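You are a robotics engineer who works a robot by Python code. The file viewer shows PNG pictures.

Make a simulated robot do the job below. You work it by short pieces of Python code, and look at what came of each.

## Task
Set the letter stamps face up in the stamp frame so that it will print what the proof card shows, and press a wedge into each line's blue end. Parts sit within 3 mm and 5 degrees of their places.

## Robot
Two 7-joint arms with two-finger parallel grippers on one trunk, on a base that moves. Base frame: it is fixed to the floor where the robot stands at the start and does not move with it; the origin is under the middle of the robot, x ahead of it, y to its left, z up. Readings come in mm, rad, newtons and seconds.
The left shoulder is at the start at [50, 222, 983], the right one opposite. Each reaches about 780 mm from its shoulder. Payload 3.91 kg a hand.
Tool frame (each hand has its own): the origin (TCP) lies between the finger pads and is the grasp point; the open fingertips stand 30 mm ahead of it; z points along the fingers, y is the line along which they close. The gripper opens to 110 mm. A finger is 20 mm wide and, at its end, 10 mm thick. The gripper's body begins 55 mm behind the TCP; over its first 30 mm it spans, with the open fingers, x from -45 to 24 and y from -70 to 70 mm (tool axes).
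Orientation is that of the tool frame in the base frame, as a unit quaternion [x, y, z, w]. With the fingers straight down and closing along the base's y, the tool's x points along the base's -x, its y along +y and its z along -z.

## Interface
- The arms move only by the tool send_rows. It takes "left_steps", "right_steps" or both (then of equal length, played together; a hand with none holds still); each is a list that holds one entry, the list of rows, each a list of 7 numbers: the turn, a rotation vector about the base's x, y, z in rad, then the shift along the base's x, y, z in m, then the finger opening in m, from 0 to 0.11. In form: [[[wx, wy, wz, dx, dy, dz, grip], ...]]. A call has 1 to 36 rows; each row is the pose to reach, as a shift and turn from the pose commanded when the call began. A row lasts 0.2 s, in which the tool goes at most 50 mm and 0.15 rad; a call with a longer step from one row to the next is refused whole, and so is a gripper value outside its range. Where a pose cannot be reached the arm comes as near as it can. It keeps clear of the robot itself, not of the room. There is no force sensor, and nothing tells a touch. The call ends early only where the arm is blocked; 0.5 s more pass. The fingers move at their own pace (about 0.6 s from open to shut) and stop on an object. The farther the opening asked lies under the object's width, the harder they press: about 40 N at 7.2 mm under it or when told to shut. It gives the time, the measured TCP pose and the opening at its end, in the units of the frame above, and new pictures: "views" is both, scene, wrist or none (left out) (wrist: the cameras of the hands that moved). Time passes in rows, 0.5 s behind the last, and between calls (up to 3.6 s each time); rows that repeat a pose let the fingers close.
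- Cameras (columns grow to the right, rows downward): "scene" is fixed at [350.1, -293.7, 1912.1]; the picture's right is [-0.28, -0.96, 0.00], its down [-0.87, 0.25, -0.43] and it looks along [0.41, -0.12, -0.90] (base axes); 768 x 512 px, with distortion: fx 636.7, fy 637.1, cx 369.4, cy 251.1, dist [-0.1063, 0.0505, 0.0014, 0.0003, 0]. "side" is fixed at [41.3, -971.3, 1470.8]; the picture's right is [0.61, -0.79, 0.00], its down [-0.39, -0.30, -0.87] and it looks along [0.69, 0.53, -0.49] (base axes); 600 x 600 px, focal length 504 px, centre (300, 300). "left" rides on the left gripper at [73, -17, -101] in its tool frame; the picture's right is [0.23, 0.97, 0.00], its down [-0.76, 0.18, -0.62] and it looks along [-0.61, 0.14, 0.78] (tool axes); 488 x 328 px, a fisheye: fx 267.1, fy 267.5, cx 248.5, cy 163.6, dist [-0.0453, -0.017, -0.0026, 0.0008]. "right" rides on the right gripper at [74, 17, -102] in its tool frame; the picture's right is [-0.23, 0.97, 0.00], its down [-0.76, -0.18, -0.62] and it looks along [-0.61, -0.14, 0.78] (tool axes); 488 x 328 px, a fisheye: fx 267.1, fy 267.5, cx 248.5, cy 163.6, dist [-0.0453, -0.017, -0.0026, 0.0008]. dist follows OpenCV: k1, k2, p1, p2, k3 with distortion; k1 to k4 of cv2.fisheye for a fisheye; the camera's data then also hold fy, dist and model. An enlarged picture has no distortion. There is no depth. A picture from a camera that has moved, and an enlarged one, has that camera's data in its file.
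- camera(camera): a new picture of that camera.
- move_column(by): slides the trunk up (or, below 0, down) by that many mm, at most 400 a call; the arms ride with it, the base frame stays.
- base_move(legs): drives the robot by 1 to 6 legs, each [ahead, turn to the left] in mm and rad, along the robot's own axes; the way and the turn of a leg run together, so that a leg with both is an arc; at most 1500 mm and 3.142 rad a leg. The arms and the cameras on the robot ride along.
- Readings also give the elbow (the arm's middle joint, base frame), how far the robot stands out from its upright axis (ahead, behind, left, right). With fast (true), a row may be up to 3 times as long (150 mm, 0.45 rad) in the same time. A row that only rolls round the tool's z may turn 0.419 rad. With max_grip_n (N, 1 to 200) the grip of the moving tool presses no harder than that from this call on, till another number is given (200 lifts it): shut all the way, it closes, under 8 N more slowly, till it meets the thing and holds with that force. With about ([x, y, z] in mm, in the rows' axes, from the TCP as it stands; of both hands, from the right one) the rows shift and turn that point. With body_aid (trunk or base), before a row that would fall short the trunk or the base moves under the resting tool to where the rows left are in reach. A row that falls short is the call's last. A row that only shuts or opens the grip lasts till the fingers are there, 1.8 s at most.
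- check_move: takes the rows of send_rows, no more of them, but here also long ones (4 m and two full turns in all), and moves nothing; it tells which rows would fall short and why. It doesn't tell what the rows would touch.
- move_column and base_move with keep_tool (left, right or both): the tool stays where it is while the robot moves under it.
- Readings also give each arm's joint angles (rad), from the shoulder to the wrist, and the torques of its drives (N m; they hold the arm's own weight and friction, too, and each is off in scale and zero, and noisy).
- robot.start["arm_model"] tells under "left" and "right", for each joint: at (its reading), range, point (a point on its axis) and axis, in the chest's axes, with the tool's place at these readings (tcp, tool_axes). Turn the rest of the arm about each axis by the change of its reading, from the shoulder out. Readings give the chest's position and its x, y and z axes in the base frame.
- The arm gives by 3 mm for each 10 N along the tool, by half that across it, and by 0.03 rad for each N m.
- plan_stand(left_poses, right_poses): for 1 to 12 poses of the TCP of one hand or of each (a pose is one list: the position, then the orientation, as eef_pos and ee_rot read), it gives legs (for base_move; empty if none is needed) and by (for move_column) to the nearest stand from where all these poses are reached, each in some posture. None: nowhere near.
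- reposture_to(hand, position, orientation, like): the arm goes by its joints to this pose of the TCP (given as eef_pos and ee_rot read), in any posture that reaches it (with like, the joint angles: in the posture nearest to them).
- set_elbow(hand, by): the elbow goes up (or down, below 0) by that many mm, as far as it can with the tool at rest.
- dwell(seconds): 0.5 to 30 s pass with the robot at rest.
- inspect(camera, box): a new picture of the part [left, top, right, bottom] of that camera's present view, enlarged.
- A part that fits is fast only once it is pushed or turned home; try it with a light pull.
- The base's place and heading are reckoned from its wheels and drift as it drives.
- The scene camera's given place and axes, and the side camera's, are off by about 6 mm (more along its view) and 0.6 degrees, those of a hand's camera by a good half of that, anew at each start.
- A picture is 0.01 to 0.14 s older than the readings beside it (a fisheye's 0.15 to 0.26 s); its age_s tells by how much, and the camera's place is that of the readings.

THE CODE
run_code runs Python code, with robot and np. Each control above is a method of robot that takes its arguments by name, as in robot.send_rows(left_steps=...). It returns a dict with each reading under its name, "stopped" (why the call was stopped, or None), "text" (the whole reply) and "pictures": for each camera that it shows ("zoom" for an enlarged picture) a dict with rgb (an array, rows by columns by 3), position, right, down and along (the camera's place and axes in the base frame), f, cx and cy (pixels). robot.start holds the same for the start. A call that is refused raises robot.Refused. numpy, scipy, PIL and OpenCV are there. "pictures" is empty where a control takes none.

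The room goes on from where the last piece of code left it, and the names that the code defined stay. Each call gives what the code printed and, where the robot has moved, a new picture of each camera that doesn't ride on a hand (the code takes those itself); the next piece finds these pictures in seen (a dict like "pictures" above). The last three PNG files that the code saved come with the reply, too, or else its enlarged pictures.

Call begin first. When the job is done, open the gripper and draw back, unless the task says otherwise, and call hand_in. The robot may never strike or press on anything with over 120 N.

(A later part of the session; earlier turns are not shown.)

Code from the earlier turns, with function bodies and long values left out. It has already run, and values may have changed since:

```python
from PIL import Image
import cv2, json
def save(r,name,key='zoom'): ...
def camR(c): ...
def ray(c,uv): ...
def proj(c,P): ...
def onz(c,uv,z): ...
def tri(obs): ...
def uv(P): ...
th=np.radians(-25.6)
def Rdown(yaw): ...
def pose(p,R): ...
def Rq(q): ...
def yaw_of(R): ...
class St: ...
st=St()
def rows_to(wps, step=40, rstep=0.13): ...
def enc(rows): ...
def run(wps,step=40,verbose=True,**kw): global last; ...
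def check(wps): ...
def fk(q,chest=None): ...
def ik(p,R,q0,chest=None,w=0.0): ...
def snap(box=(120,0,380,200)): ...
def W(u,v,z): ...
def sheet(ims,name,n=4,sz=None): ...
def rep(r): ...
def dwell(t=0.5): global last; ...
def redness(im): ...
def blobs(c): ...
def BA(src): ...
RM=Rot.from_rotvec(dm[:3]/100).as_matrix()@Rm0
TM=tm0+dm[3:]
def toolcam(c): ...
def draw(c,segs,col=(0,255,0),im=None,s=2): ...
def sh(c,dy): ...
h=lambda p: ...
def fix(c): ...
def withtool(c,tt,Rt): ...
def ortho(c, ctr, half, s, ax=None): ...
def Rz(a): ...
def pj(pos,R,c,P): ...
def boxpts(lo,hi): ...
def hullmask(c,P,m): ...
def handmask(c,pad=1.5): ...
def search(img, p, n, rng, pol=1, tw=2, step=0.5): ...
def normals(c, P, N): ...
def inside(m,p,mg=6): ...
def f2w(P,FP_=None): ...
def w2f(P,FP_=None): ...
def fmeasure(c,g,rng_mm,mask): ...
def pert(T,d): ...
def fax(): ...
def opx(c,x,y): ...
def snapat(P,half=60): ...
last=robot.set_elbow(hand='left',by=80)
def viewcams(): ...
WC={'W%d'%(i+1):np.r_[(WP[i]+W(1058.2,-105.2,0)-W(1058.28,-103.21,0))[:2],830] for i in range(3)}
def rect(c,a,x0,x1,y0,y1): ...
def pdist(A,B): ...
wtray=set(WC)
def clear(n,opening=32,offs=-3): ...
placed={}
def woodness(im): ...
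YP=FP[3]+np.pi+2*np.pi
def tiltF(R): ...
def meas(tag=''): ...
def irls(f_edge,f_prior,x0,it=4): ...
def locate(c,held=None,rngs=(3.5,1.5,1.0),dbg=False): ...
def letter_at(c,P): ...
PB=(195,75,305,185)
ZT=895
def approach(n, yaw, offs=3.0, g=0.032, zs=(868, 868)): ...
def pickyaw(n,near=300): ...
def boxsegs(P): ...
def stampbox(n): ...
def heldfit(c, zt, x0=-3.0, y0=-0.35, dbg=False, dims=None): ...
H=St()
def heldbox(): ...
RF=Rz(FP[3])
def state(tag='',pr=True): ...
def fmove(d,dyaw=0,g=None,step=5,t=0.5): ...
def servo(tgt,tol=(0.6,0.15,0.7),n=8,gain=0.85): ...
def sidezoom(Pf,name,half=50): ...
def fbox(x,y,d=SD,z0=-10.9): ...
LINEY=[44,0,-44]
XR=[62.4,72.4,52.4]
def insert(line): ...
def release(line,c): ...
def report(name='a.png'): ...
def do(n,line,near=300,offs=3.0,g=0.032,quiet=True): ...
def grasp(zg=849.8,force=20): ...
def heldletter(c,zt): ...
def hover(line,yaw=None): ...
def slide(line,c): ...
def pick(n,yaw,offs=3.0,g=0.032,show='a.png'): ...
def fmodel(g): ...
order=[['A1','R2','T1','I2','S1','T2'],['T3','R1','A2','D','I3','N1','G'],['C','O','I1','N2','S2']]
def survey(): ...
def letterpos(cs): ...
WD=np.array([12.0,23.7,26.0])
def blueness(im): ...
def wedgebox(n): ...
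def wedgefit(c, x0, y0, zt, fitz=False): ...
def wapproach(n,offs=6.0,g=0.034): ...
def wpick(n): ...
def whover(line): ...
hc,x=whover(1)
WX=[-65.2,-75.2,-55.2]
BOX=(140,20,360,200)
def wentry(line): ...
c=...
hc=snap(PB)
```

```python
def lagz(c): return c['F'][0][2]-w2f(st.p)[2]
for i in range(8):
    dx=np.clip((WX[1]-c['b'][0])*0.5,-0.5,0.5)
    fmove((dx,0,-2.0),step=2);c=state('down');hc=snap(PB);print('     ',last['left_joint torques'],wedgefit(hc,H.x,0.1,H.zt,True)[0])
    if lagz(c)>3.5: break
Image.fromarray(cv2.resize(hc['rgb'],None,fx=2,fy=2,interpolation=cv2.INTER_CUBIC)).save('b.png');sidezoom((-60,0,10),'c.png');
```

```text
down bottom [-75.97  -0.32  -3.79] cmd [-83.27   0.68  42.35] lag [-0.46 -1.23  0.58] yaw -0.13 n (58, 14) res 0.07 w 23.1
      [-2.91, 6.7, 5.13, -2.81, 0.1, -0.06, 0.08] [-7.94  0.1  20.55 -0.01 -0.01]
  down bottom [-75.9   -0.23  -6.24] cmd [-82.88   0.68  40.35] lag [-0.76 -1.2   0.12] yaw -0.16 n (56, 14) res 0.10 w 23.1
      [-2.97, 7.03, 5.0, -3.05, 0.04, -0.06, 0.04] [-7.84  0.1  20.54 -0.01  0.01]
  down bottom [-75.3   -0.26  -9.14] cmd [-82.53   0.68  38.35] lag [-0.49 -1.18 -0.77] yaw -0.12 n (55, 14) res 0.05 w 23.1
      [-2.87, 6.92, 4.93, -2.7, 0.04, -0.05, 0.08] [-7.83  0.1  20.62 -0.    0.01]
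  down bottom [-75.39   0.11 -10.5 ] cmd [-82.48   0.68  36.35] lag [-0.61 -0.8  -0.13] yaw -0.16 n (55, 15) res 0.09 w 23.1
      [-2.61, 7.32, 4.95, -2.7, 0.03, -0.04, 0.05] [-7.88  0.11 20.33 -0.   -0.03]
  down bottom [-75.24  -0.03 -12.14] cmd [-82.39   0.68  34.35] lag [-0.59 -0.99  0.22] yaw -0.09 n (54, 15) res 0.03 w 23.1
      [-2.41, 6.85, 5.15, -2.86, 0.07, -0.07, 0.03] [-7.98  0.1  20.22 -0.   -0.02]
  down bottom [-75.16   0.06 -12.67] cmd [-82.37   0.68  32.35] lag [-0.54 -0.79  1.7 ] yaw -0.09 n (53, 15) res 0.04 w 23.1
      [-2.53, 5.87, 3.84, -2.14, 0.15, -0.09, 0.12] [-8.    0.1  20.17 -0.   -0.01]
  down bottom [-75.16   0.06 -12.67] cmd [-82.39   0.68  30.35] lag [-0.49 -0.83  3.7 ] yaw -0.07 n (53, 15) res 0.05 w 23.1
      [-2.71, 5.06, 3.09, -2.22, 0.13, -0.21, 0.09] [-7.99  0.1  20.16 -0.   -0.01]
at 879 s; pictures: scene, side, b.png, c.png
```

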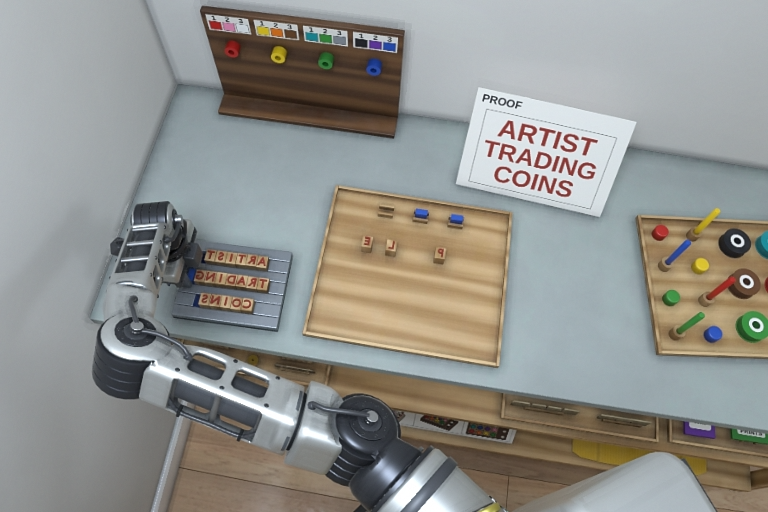

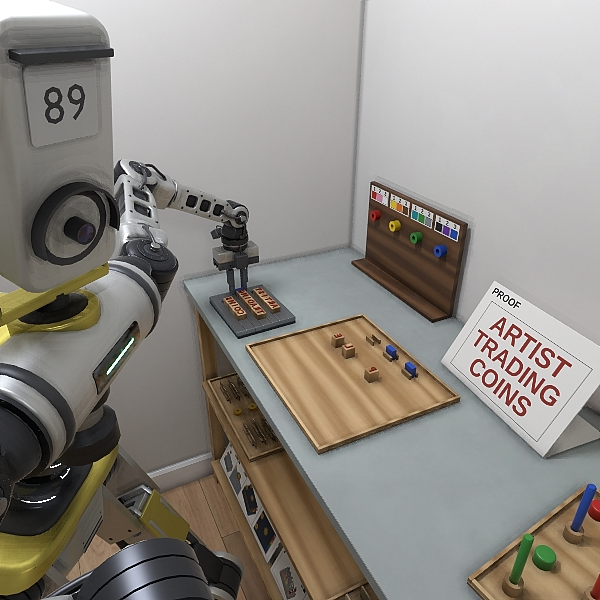

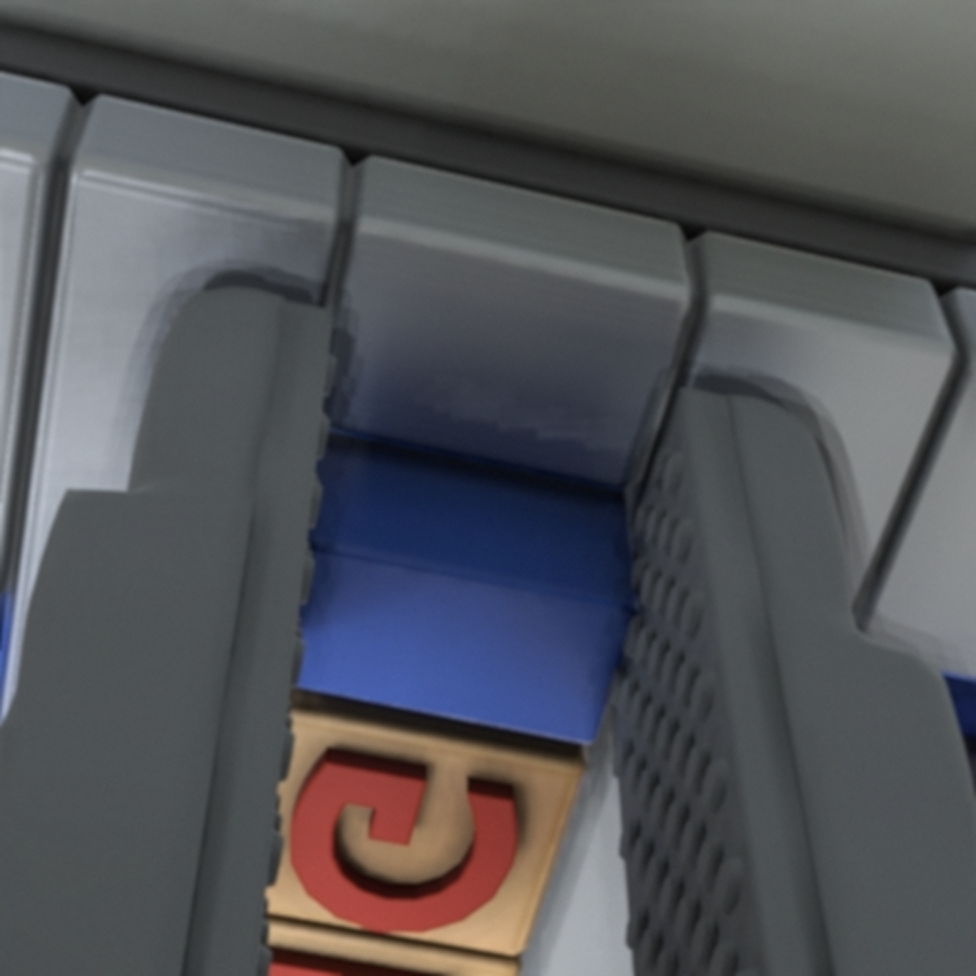

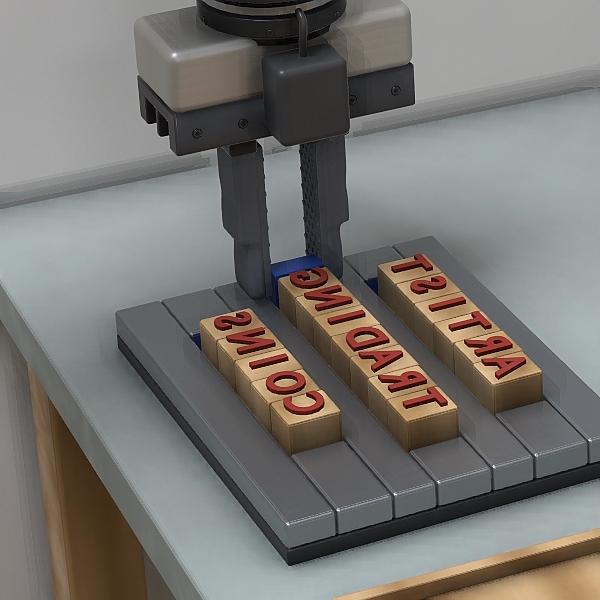

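```python
for i in range(4):
    fmove((0,0,1.8),step=2);c=state('pull');hc=snap(PB);print('     ',last['left_joint torques'],wedgefit(hc,H.x,0.1,H.zt,True)[0])
    if c['b'][2]>-11: break
```

```text
pull bottom [-75.16   0.06 -12.67] cmd [-82.39   0.68  32.15] lag [-0.49 -0.82  1.9 ] yaw -0.08 n (53, 15) res 0.05 w 23.1
      [-2.73, 5.6, 3.91, -2.07, 0.11, -0.1, 0.05] [-7.99  0.1  20.16 -0.   -0.01]
  pull bottom [-75.16   0.07 -12.67] cmd [-82.39   0.68  33.95] lag [-0.52 -0.78  0.09] yaw -0.09 n (53, 15) res 0.04 w 23.1
      [-3.0, 5.92, 4.04, -2.4, 0.14, 0.05, 0.06] [-8.    0.1  20.18 -0.   -0.01]
  pull bottom [-75.17   0.06 -12.67] cmd [-82.39   0.68  35.75] lag [-0.48 -0.83 -1.69] yaw -0.10 n (53, 15) res 0.04 w 23.1
      [-2.87, 7.29, 4.46, -2.35, 0.22, 0.54, 0.04] [-7.97  0.1  20.16 -0.   -0.01]
  pull bottom [-75.05  -0.02  -9.11] cmd [-82.39   0.68  37.55] lag [-0.42 -0.95  0.05] yaw -0.17 n (55, 15) res 0.11 w 23.1
      [-2.89, 6.63, 4.8, -3.19, 0.07, -0.04, -0.03] [-7.82  0.1  20.57 -0.    0.01]
at 882 s; pictures: scene, side, 1659_zoom.png, 1662_zoom.png, 1663_zoom.png
```

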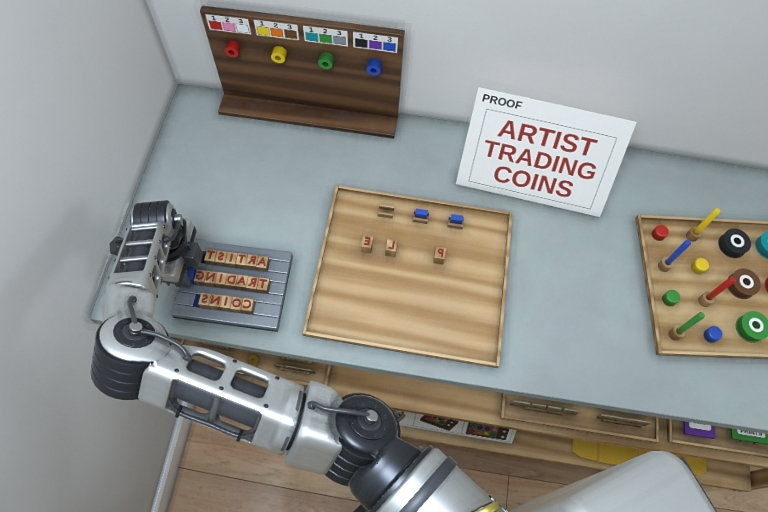

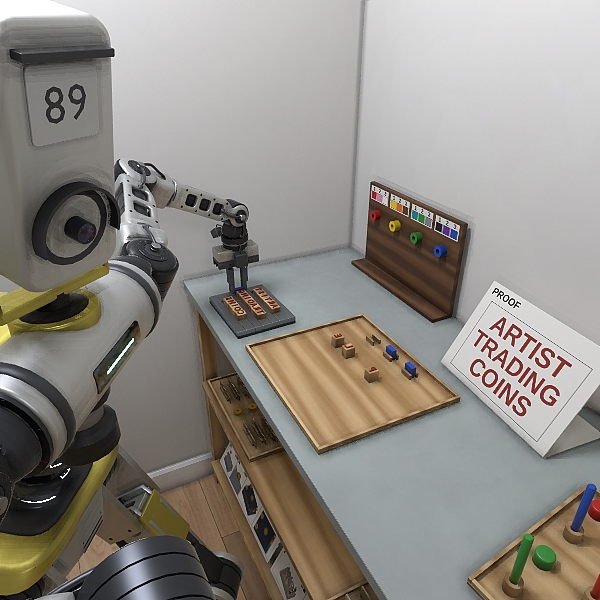

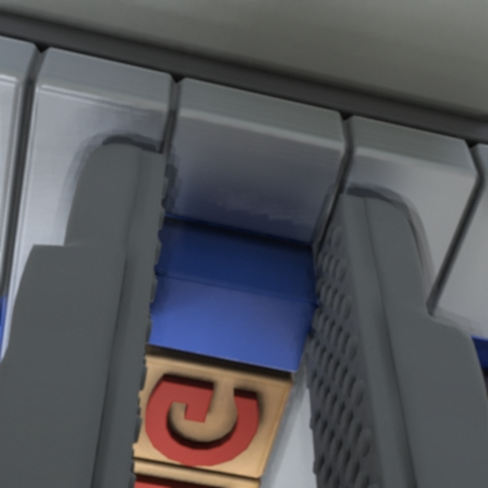

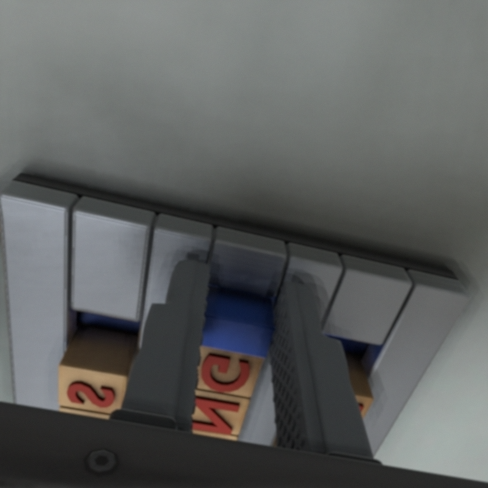

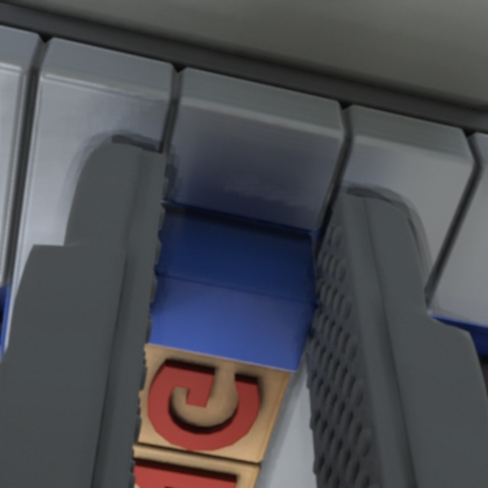

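```python
def jac(q):
    q=np.array(q,float);p0,R0,_=fk(q);J=np.zeros((3,7))
    for i in range(7):
        d=np.zeros(7);d[i]=1e-4;J[:,i]=(fk(q+d)[0]-p0)/1e-4/1000
    return J
def tq(n=3):
    return np.mean([dwell(0.5)['left_joint torques'] for _ in range(n)],0)
def force(t,t0): return RF.T@np.linalg.lstsq(jac(last['left_joint angles']).T,t-t0,rcond=None)[0]
print(jac(last['left_joint angles']))
t0=tq()
for dz in (-2,-2,-2,-2,-2,-2,-2):
    fmove((0,0,dz),step=2);c=state('push');hc=snap(PB);F_=force(tq(2),t0);print('      F',F_,wedgefit(hc,H.x,0.1,H.zt)[0])
    if F_[2]<-26: break
Image.fromarray(cv2.resize(hc['rgb'],None,fx=2,fy=2,interpolation=cv2.INTER_CUBIC)).save('a.png')
fmove((0,0,lagz(c)-1),step=2);c=state('eased');print('      F',force(tq(2),t0))
z0=c['b'][2]
for i in range(7):
    fmove((0,0,0.9),step=2);c=state('pull');hc=snap(PB);F_=force(tq(2),t0);print('      F',F_,wedgefit(hc,H.x,0.1,H.zt)[0])
    if c['b'][2]>z0+1.0 or F_[2]>7: break
Image.fromarray(cv2.resize(hc['rgb'],None,fx=2,fy=2,interpolation=cv2.INTER_CUBIC)).save('b.png')
```

```text
[[ 0.13 -0.09  0.27 -0.16 -0.03 -0.19 -0.  ]
 [-0.21  0.43 -0.23 -0.32 -0.17  0.03  0.  ]
 [ 0.02  0.22  0.25 -0.11 -0.   -0.   -0.  ]]
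  push bottom [-75.42  -0.15 -11.02] cmd [-82.39   0.68  35.55] lag [-0.78 -1.06  0.15] yaw -0.16 n (53, 14) res 0.11 w 23.1
      F [-0.59  0.35 -0.09] [-8.33  0.22 20.71 -0.01 -0.  ]
  push bottom [-75.28  -0.18 -12.72] cmd [-82.39   0.68  33.55] lag [-0.66 -1.07  0.45] yaw -0.15 n (53, 15) res 0.06 w 23.1
      F [-0.63  0.25 -1.22] [-8.4   0.23 20.71 -0.   -0.  ]
  push bottom [-75.19  -0.16 -12.86] cmd [-82.39   0.68  31.55] lag [-0.55 -1.12  2.3 ] yaw -0.13 n (53, 15) res 0.05 w 23.1
      F [-0.62  0.75 -5.91] [-8.41  0.24 20.71  0.   -0.  ]
  push bottom [-75.17  -0.07 -13.03] cmd [-82.39   0.68  29.55] lag [-0.61 -1.18  4.13] yaw -0.01 n (52, 15) res 0.05 w 23.1
      F [ -0.81   0.76 -10.87] [-8.41  0.23 20.71  0.   -0.  ]
  push bottom [-75.28   0.07 -13.09] cmd [-82.39   0.68  27.55] lag [-0.73 -1.07  6.06] yaw 0.01 n (50, 14) res 0.05 w 23.1
      F [ -0.81   0.88 -13.99] [-8.4   0.23 20.71 -0.   -0.  ]
  push bottom [-75.32   0.12 -13.06] cmd [-82.39   0.68  25.55] lag [-0.8  -1.02  8.08] yaw 0.07 n (51, 15) res 0.04 w 23.1
      F [ -0.83  -0.27 -17.13] [-8.4   0.24 20.71 -0.   -0.  ]
  push bottom [-75.31  -0.24 -13.14] cmd [-82.39   0.68  23.55] lag [-0.78 -1.46 10.  ] yaw 0.18 n (50, 14) res 0.06 w 23.1
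      F [ -0.77  -0.28 -20.13] [-8.41  0.23 20.71 -0.   -0.  ]
  eased bottom [-75.02  -0.28 -12.55] cmd [-82.39   0.68  32.55] lag [-0.36 -1.11  1.62] yaw 0.04 n (53, 14) res 0.11 w 23.1
      F [ 0.26  1.46 -3.85]
  pull bottom [-73.94  -0.19 -12.53] cmd [-82.39   0.68  33.45] lag [ 0.67 -1.03  0.73] yaw -0.00 n (57, 16) res 0.10 w 23.1
      F [-0.68  0.31 -0.32] [-8.27  0.21 20.71 -0.01 -0.  ]
  pull bottom [-74.3   -0.29 -11.67] cmd [-82.39   0.68  34.35] lag [ 0.27 -1.14  0.68] yaw 0.01 n (57, 16) res 0.07 w 23.1
      F [-0.6   0.64  0.67] [-8.17  0.18 20.71 -0.01 -0.  ]
  pull bottom [-75.25  -0.32 -11.71] cmd [-82.39   0.68  35.25] lag [-0.73 -1.17 -0.26] yaw -0.06 n (54, 14) res 0.07 w 23.1
      F [-0.68 -0.26 -0.26] [-8.38  0.24 20.71 -0.01 -0.  ]
  pull bottom [-74.39  -0.32 -10.63] cmd [-82.39   0.68  36.15] lag [ 0.17 -1.15 -0.08] yaw -0.05 n (57, 15) res 0.11 w 23.1
      F [-0.72  0.72 -0.33] [-7.96  0.13 20.71 -0.01 -0.  ]
at 908 s; pictures: scene, side, a.png, b.png
```

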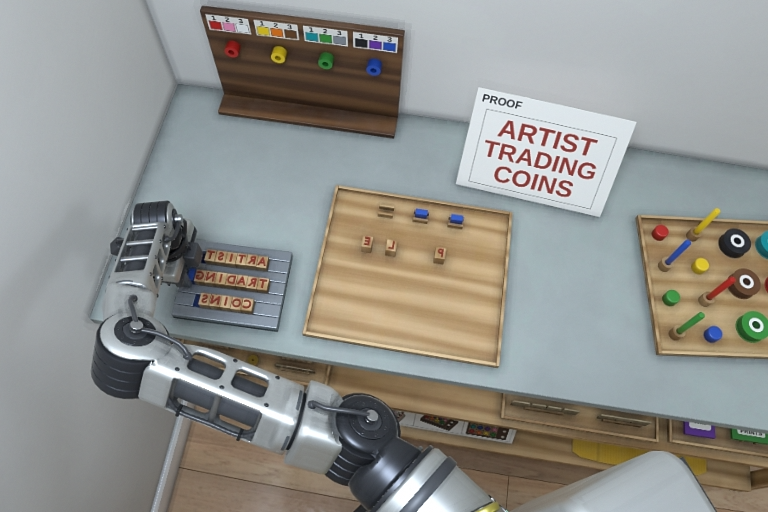

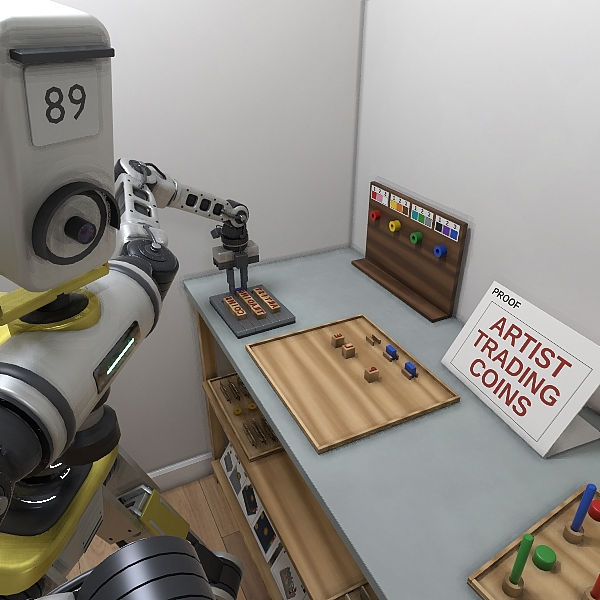

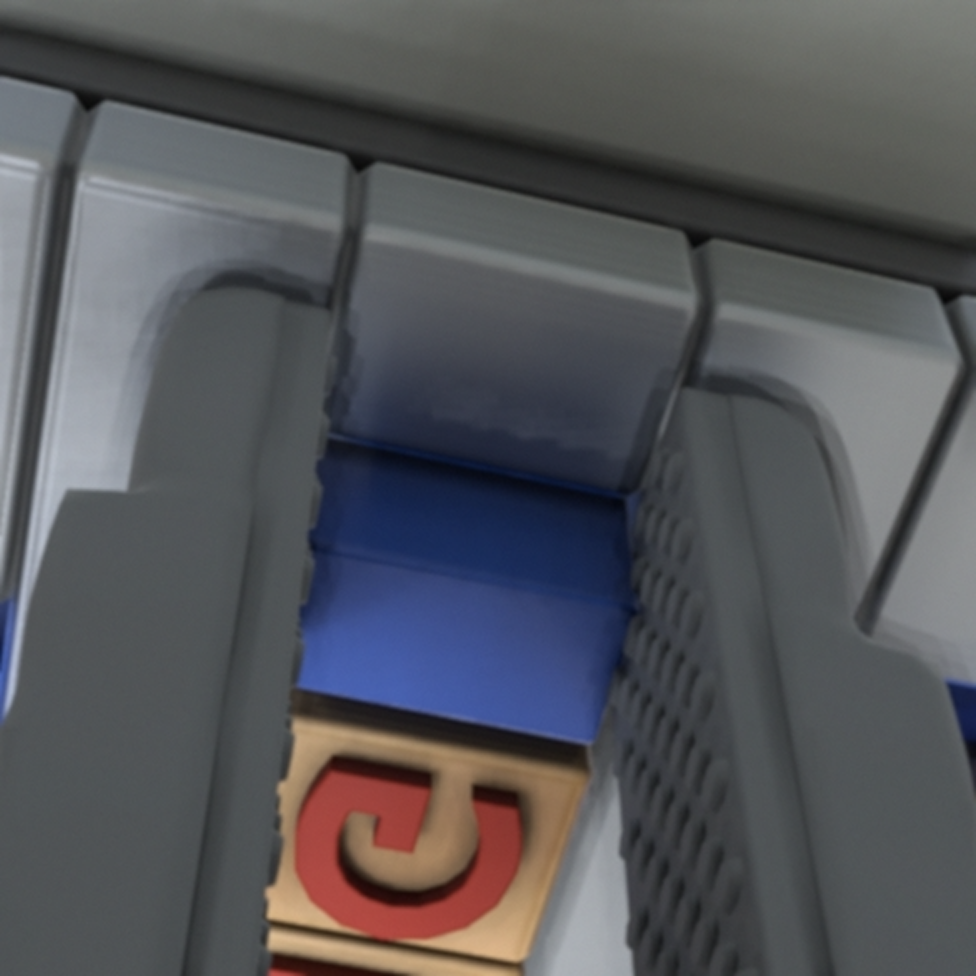

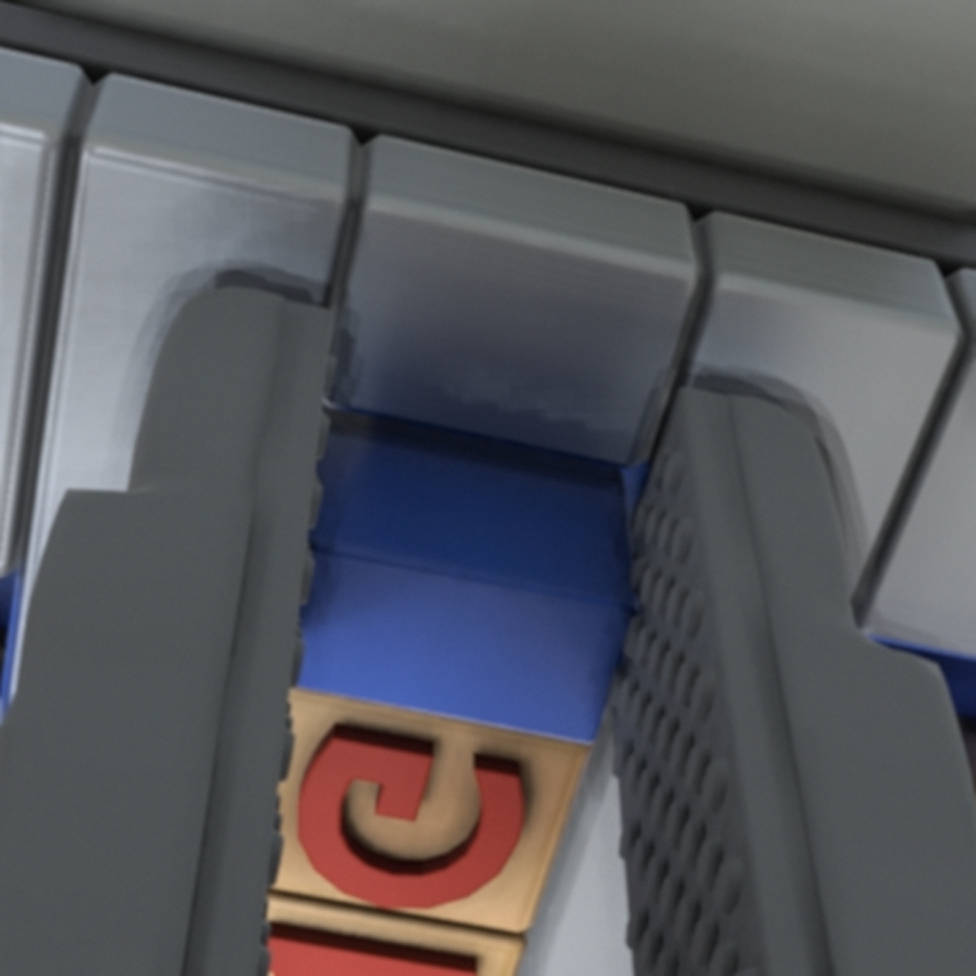

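```python
fmove((0,0,14),step=3);c=state('out')
c,ok=servo((WX[1],0,3),tol=(0.6,0.3,1.2),n=10)
fmove((0,0,-5.5),step=3);c=state('down')
assert c['b'][2]<-1
fmove((np.clip((WX[1]-c['b'][0])*0.5,-0.5,0.5),0,-7-c['b'][2]),step=2);c=state('down');t0=tq()
for i in range(10):
    fmove((0,0,-1.2),step=2);c=state('push');F_=force(tq(2),t0);print('      F',F_)
    if lagz(c)>3.2: break
fmove((0,0,lagz(c)-0.8),step=2);c=state('eased');print('      F',force(tq(2),t0))
z0=c['b'][2]
for i in range(6):
    fmove((0,0,0.7),step=2);c=state('pull');F_=force(tq(2),t0);print('      F',F_)
    if c['b'][2]>z0+0.7 or F_[2]>4 or lagz(c)<-2.2: break
```

```text
out bottom [-74.63  -0.03   2.86] cmd [-82.39   0.68  50.15] lag [-0.07 -0.88 -0.59] yaw -0.04 n (75, 20) res 0.10 w 23.1
   bottom [-74.63  -0.03   2.86] cmd [-82.39   0.68  50.15] lag [-0.07 -0.88 -0.59] yaw -0.04 n (75, 20) res 0.10 w 23.1
  down bottom [-75.87   0.54  -3.14] cmd [-82.39   0.68  44.65] lag [-1.31 -0.24 -1.09] yaw -0.02 n (60, 15) res 0.06 w 23.1
  down bottom [-74.27   0.31  -6.02] cmd [-82.05   0.68  40.8 ] lag [-0.05 -0.58 -0.11] yaw -0.04 n (62, 15) res 0.11 w 23.1
  push bottom [-74.59   0.13  -6.88] cmd [-82.05   0.68  39.6 ] lag [-0.37 -0.75  0.22] yaw -0.04 n (59, 15) res 0.18 w 23.1
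      F [ 0.38 -0.23 -0.1 ]
  push bottom [-74.43   0.11  -8.31] cmd [-82.05   0.68  38.4 ] lag [-0.18 -0.76  0.  ] yaw -0.05 n (60, 15) res 0.07 w 23.1
      F [ 0.17  0.13 -0.66]
  push bottom [-74.66   0.08  -8.98] cmd [-82.05   0.68  37.2 ] lag [-0.44 -0.79  0.53] yaw -0.08 n (56, 15) res 0.16 w 23.1
      F [ 0.08  0.23 -1.62]
  push bottom [-74.19  -0.37 -10.23] cmd [-82.05   0.68  36.  ] lag [ 0.02 -1.31  0.47] yaw -0.05 n (57, 15) res 0.09 w 23.1
      F [ 0.1  -1.83 -1.27]
  push bottom [-74.41  -0.33 -11.3 ] cmd [-82.05   0.68  34.8 ] lag [-0.19 -1.19  0.6 ] yaw 0.07 n (56, 15) res 0.04 w 23.1
      F [ 0.36 -0.32 -1.16]
  push bottom [-74.17  -0.27 -12.63] cmd [-82.05   0.68  33.6 ] lag [ 0.05 -1.15  0.47] yaw 0.03 n (56, 16) res 0.04 w 23.1
      F [ 0.62 -0.25  0.04]
  push bottom [-73.61  -0.25 -12.96] cmd [-82.05   0.68  32.4 ] lag [ 0.64 -1.13  1.35] yaw -0.02 n (58, 16) res 0.05 w 23.1
      F [ 0.54  0.13 -3.03]
  push bottom [-75.23   0.08 -12.57] cmd [-82.05   0.68  31.2 ] lag [-0.76 -0.78  2.98] yaw 0.02 n (53, 15) res 0.07 w 23.1
      F [ 4.1  -1.63 -5.21]
  push bottom [-75.21   0.09 -12.59] cmd [-82.05   0.68  30.  ] lag [-0.78 -0.81  4.15] yaw 0.04 n (53, 15) res 0.07 w 23.1
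      F [ 2.99 -0.44 -7.77]
  eased bottom [-75.22   0.09 -12.58] cmd [-82.05   0.68  33.35] lag [-0.76 -0.75  0.82] yaw 0.02 n (53, 15) res 0.07 w 23.1
      F [ 3.39 -1.03 -3.32]
  pull bottom [-75.22   0.09 -12.58] cmd [-82.05   0.68  34.05] lag [-0.75 -0.75  0.12] yaw 0.02 n (53, 15) res 0.07 w 23.1
      F [ 3.21 -0.82 -3.07]
  pull bottom [-75.21   0.09 -12.58] cmd [-82.05   0.68  34.75] lag [-0.78 -0.71 -0.59] yaw 0.00 n (53, 15) res 0.06 w 23.1
      F [ 3.36 -0.47  1.15]
  pull bottom [-75.2    0.09 -12.58] cmd [-82.05   0.68  35.45] lag [-0.77 -0.71 -1.29] yaw 0.00 n (53, 15) res 0.06 w 23.1
      F [ 3.43 -1.    0.77]
  pull bottom [-75.15   0.09 -12.67] cmd [-82.05   0.68  36.15] lag [-0.72 -0.7  -2.08] yaw -0.01 n (53, 15) res 0.05 w 23.1
      F [ 3.3  -0.86  3.94]
  pull bottom [-75.14   0.09 -12.67] cmd [-82.05   0.68  36.85] lag [-0.72 -0.7  -2.78] yaw -0.01 n (53, 15) res 0.05 w 23.1
      F [ 3.66 -1.34  3.52]
at 943 s; pictures: scene, side, 1815_zoom.png, 1820_zoom.png, 1825_zoom.png
```

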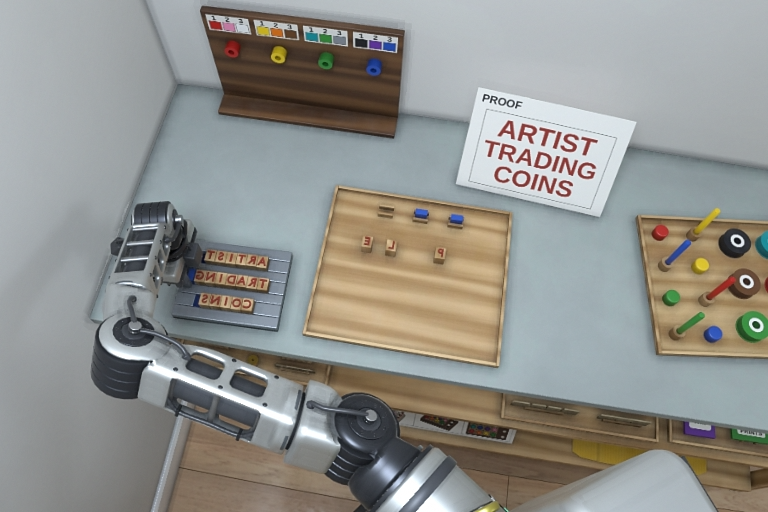

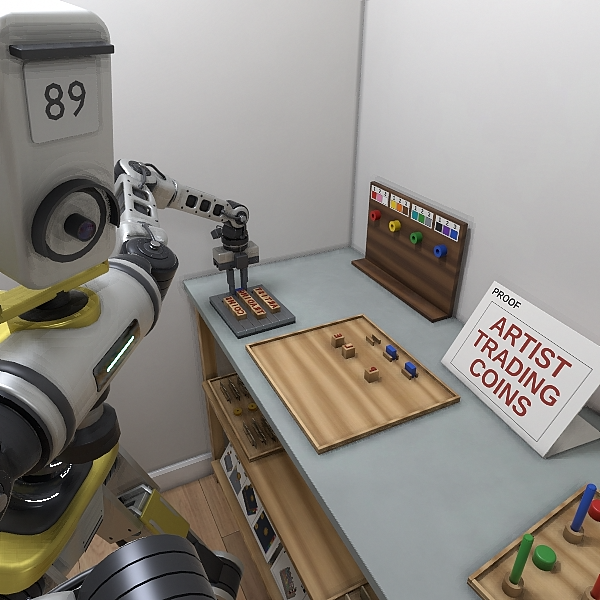

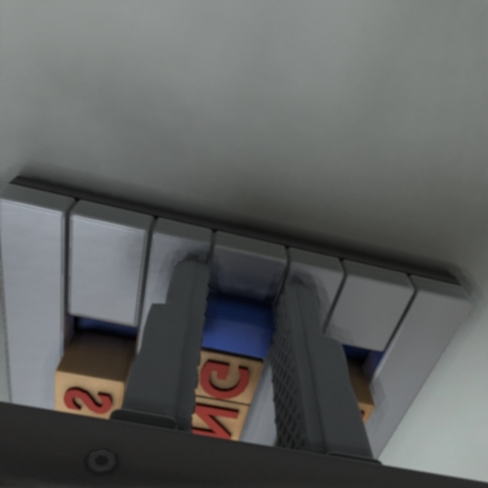

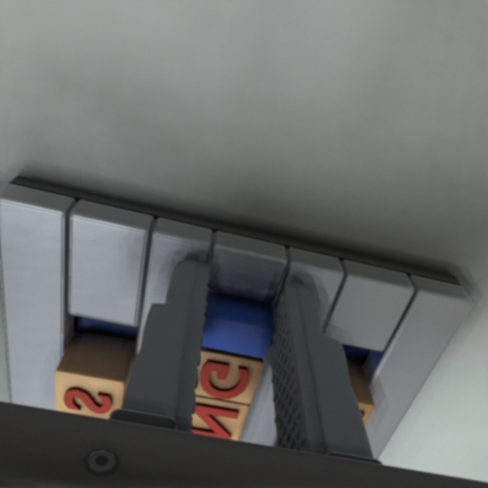

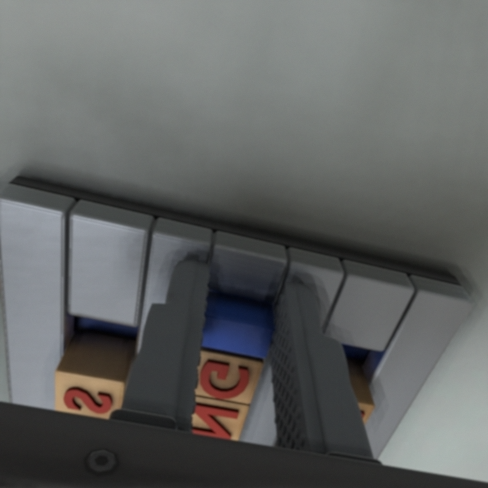

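```python
fmove((-0.5,-0.4,-7.5),step=2);c=state('press');print('      F',force(tq(2),t0))
fmove((0,0,lagz(c)-1.5),step=2);c=state('eased');print('      F',force(tq(2),t0))
def wrelease():
    run([(st.p,st.yaw,0.031),(st.p,st.yaw,0.031)],verbose=False);dwell(0.5);c=state('open')
    fmove((0,0,22),step=5,t=0);fmove((0,0,10),g=0.05,step=10,t=0.6)
    c=locate(snap(BOX),dbg=True);return withtool(snap(PB),*c['T'])
cz=wrelease()
def wbox(k): return f2w(boxpts((WX[k]-6,LINEY[k]-11.85,0.5),(WX[k]+6,LINEY[k]+11.85,13.8)))
Image.fromarray(draw(cz,boxsegs(wbox(1)))).save('a.png');sidezoom((-60,0,10),'c.png');
```

```text
press bottom [-75.17   0.1  -12.67] cmd [-82.55   0.28  29.35] lag [-0.22 -0.37  4.72] yaw 0.05 n (53, 15) res 0.05 w 23.1
      F [ 3.17 -0.29 -9.38]
  eased bottom [-75.19   0.09 -12.59] cmd [-82.55   0.28  32.57] lag [-0.39 -0.42  1.55] yaw 0.06 n (54, 15) res 0.06 w 23.1
      F [ 1.2  -0.53 -4.7 ]
  open bottom [-74.93  -0.1  -13.93] cmd [-82.55   0.28  32.57] lag [-0.15 -0.45  0.22] yaw 0.01 n (47, 8) res 0.14 w 31.0
at 952 s; pictures: scene, side, a.png, c.png
```

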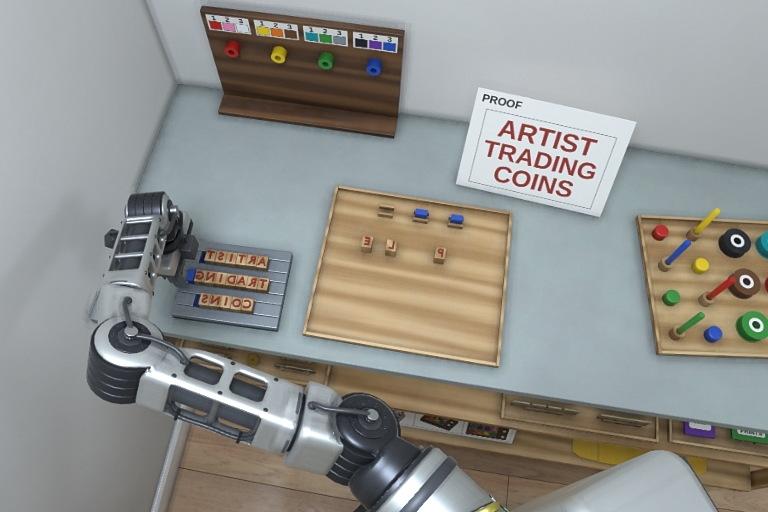

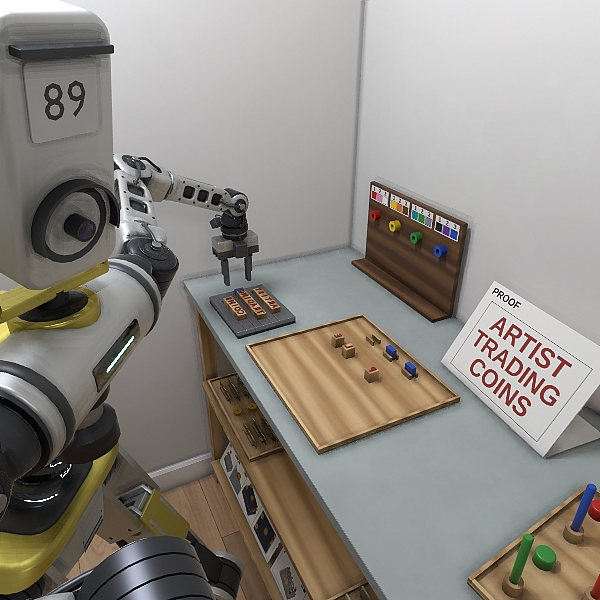

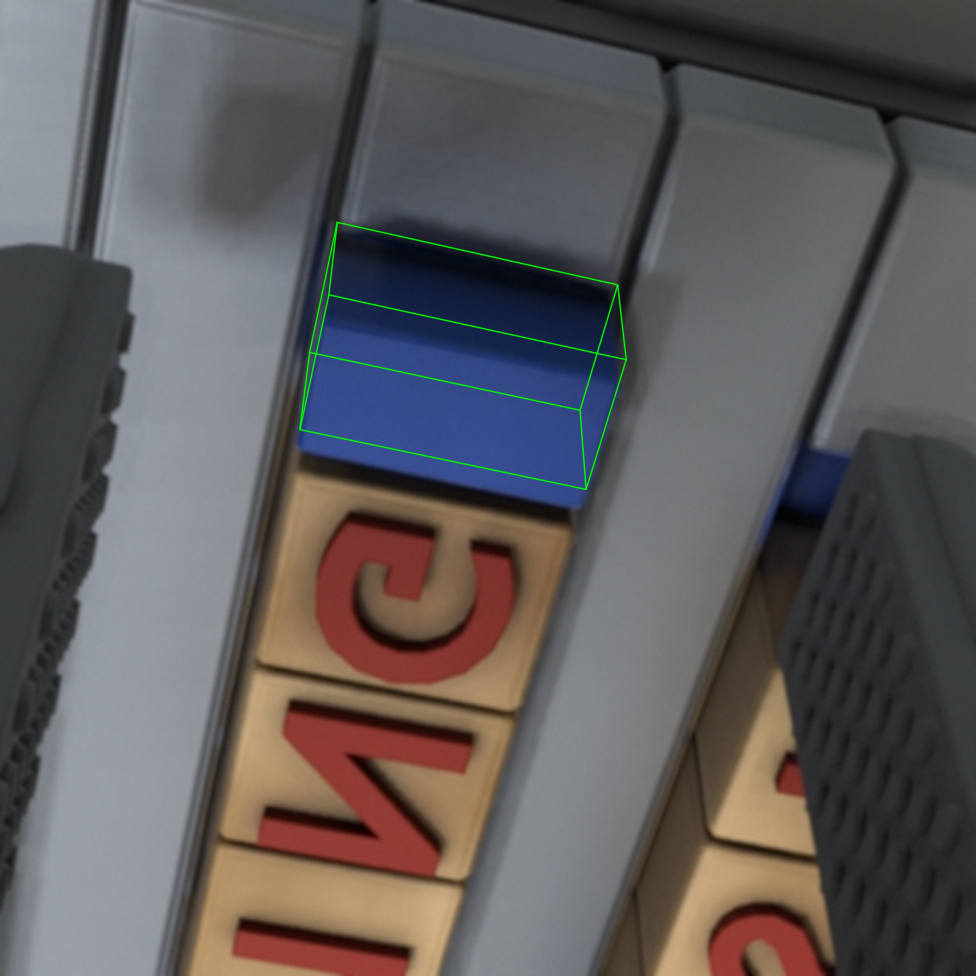

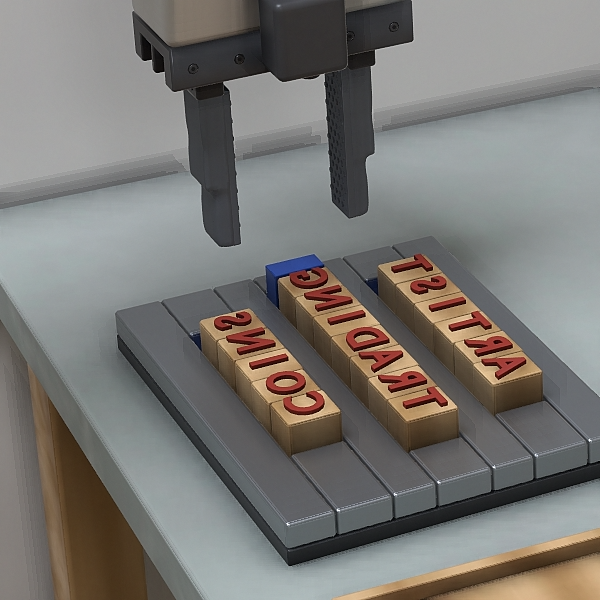

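```python
def wseat(line):
    fmove((0,0,-5.5),step=3);c=state('down')
    if c['b'][2]>-1: fmove((0,0,-1.5));c=state('down')
    assert c['b'][2]<-1
    fmove((np.clip((WX[line]-c['b'][0])*0.5,-0.5,0.5),0,-9-c['b'][2]),step=2);c=state('down');t0=tq()
    assert c['b'][2]<-7
    for i in range(10):
        fmove((0,0,-1.5),step=2);c=state('push');F_=force(tq(2),t0);print('      F',F_)
        if lagz(c)>4.2: break
    b0=c['b'].copy()
    fmove((0,0,lagz(c)-0.3),step=2);c=state('eased');print('      F',force(tq(2),t0))
    for i in range(4):
        fmove((0,0,0.7),step=2);c=state('pull');F_=force(tq(2),t0);print('      F',F_)
        if c['b'][2]>b0[2]+0.5 or F_[2]>3 or lagz(c)<-1.7: break
    held=c['b'][2]<b0[2]+0.4
    fmove((0,0,lagz(c)-4.2),step=2);c=state('press');print('      F',force(tq(2),t0))
    fmove((0,0,lagz(c)-1.5),step=2);c=state('eased');print('held',held,'moved',c['b']-b0)
    return held
wapproach('W2');wpick('W2');hc,x=whover(0);H.x,H.zt=x[0],x[2]
Image.fromarray(draw(toolcam(hc),boxsegs(boxpts((-6,-11.85,0),(6,11.85,19.5))@Rz(x[3]).T+x[:3]))).save('a.png')
assert H.x<-4 and abs(H.zt-20)<2.5
BOX=(95,20,335,200)
c=wentry(0);held=wseat(0)
Image.fromarray(cv2.resize(snap(PB)['rgb'],None,fx=2,fy=2,interpolation=cv2.INTER_CUBIC)).save('b.png');sidezoom((-60,0,10),'c.png');
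```

```text
W2 [-5.46  1.85 43.5  -0.02 -0.  ] [(None, 0), (-0.04, 12), (-0.15, 12), (0.1, 12)] moved [ 0.16  0.27 -0.  ] err [-0.42 -1.96 -5.48]
  W2 [-4.9  -0.64 37.48 -0.02 -0.  ] [(None, 0), (-0.03, 12), (-0.12, 12), (0.1, 12)] moved [ 0.46  0.61 -0.  ] err [1.18 0.04 0.53]
  W2 [-6.32 -0.24 37.3  -0.02 -0.  ] [(None, 0), (-0.04, 12), (-0.12, 12), (0.12, 12)] moved [-0.43 -0.05  0.  ] err [-0.25  0.29  0.7 ]
  grasp z 850.0 width 22.9
  in hand [-7.27  0.1  21.03  0.    0.01] [(0.0, 12), (-0.01, 12), (-0.12, 12), (0.05, 12)] zt 20.001902164734474
   bottom [-63.84  44.42  23.29] cmd [-72.47  44.    70.03] lag [1.33 0.17 0.29] yaw -0.12 n (111, 36) res 0.10 w 22.9
   bottom [-64.94  44.27  19.89] cmd [-73.63  43.64  66.74] lag [1.36 0.34 0.17] yaw -0.10 n (110, 36) res 0.09 w 22.9
   bottom [-66.23  42.99  11.21] cmd [-73.63  43.64  57.85] lag [ 0.09 -0.9   0.38] yaw -0.15 n (106, 34) res 0.08 w 22.9
   bottom [-65.48  44.28  11.49] cmd [-72.75  44.5   57.85] lag [-0.06 -0.51  0.66] yaw -0.14 n (104, 34) res 0.08 w 22.9
   bottom [-65.16  44.28   3.35] cmd [-72.75  44.5   49.86] lag [ 0.27 -0.49  0.51] yaw -0.24 n (93, 24) res 0.10 w 22.9
  down bottom [-65.19  44.11  -2.7 ] cmd [-72.75  44.5   44.36] lag [ 0.23 -0.69 -0.05] yaw -0.26 n (90, 24) res 0.07 w 22.9
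  down bottom [-65.29  44.56  -8.45] cmd [-72.76  44.5   38.07] lag [ 0.09 -0.14  0.49] yaw -0.21 n (87, 24) res 0.06 w 22.9
  push bottom [-65.04  44.51  -9.18] cmd [-72.76  44.5   36.57] lag [ 0.36 -0.28  1.27] yaw -0.24 n (86, 24) res 0.07 w 22.9
      F [ 0.9  -0.93  0.79]
  push bottom [-65.01  43.69 -11.47] cmd [-72.76  44.5   35.07] lag [ 0.35 -1.1   0.47] yaw -0.23 n (86, 24) res 0.06 w 22.9
      F [-1.33 -1.06  0.22]
  push bottom [-64.84  44.11 -12.33] cmd [-72.76  44.5   33.57] lag [ 0.52 -0.59  1.11] yaw -0.25 n (85, 24) res 0.07 w 22.9
      F [-1.7  -1.55 -1.54]
  push bottom [-64.86  44.12 -12.34] cmd [-72.76  44.5   32.07] lag [ 0.49 -0.59  2.61] yaw -0.24 n (85, 24) res 0.07 w 22.9
      F [-1.36 -1.6  -2.74]
  push bottom [-64.87  44.13 -12.28] cmd [-72.76  44.5   30.57] lag [ 0.49 -0.65  4.17] yaw -0.24 n (85, 24) res 0.07 w 22.9
      F [-0.95 -1.63 -5.27]
  push bottom [-64.86  44.13 -12.31] cmd [-72.76  44.5   29.07] lag [ 0.5  -0.67  5.64] yaw -0.23 n (85, 24) res 0.07 w 22.9
      F [-1.58 -1.42 -8.95]
  eased bottom [-64.85  44.14 -12.36] cmd [-72.76  44.5   34.41] lag [ 0.5  -0.57  0.25] yaw -0.26 n (85, 24) res 0.08 w 22.9
      F [-2.14 -1.14  2.5 ]
  pull bottom [-64.87  44.15 -12.32] cmd [-72.76  44.5   35.11] lag [ 0.48 -0.56 -0.42] yaw -0.26 n (85, 24) res 0.08 w 22.9
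      F [-1.57 -1.13  2.42]
  pull bottom [-65.31  43.91 -10.43] cmd [-72.76  44.5   35.81] lag [ 0.02 -0.82  0.78] yaw -0.21 n (84, 24) res 0.11 w 22.9
      F [-1.01 -1.48  1.41]
  press bottom [-65.34  43.94 -12.29] cmd [-72.76  44.5   32.38] lag [ 0.1  -0.92  2.35] yaw -0.12 n (85, 24) res 0.10 w 22.9
      F [ 0.22 -0.95 -3.25]
  eased bottom [-65.31  43.93 -12.24] cmd [-72.76  44.5   33.23] lag [ 0.03 -0.88  1.53] yaw -0.20 n (85, 24) res 0.10 w 22.9
held False moved [-0.45 -0.2   0.06]
at 999 s; pictures: scene, side, a.png, b.png, c.png
```

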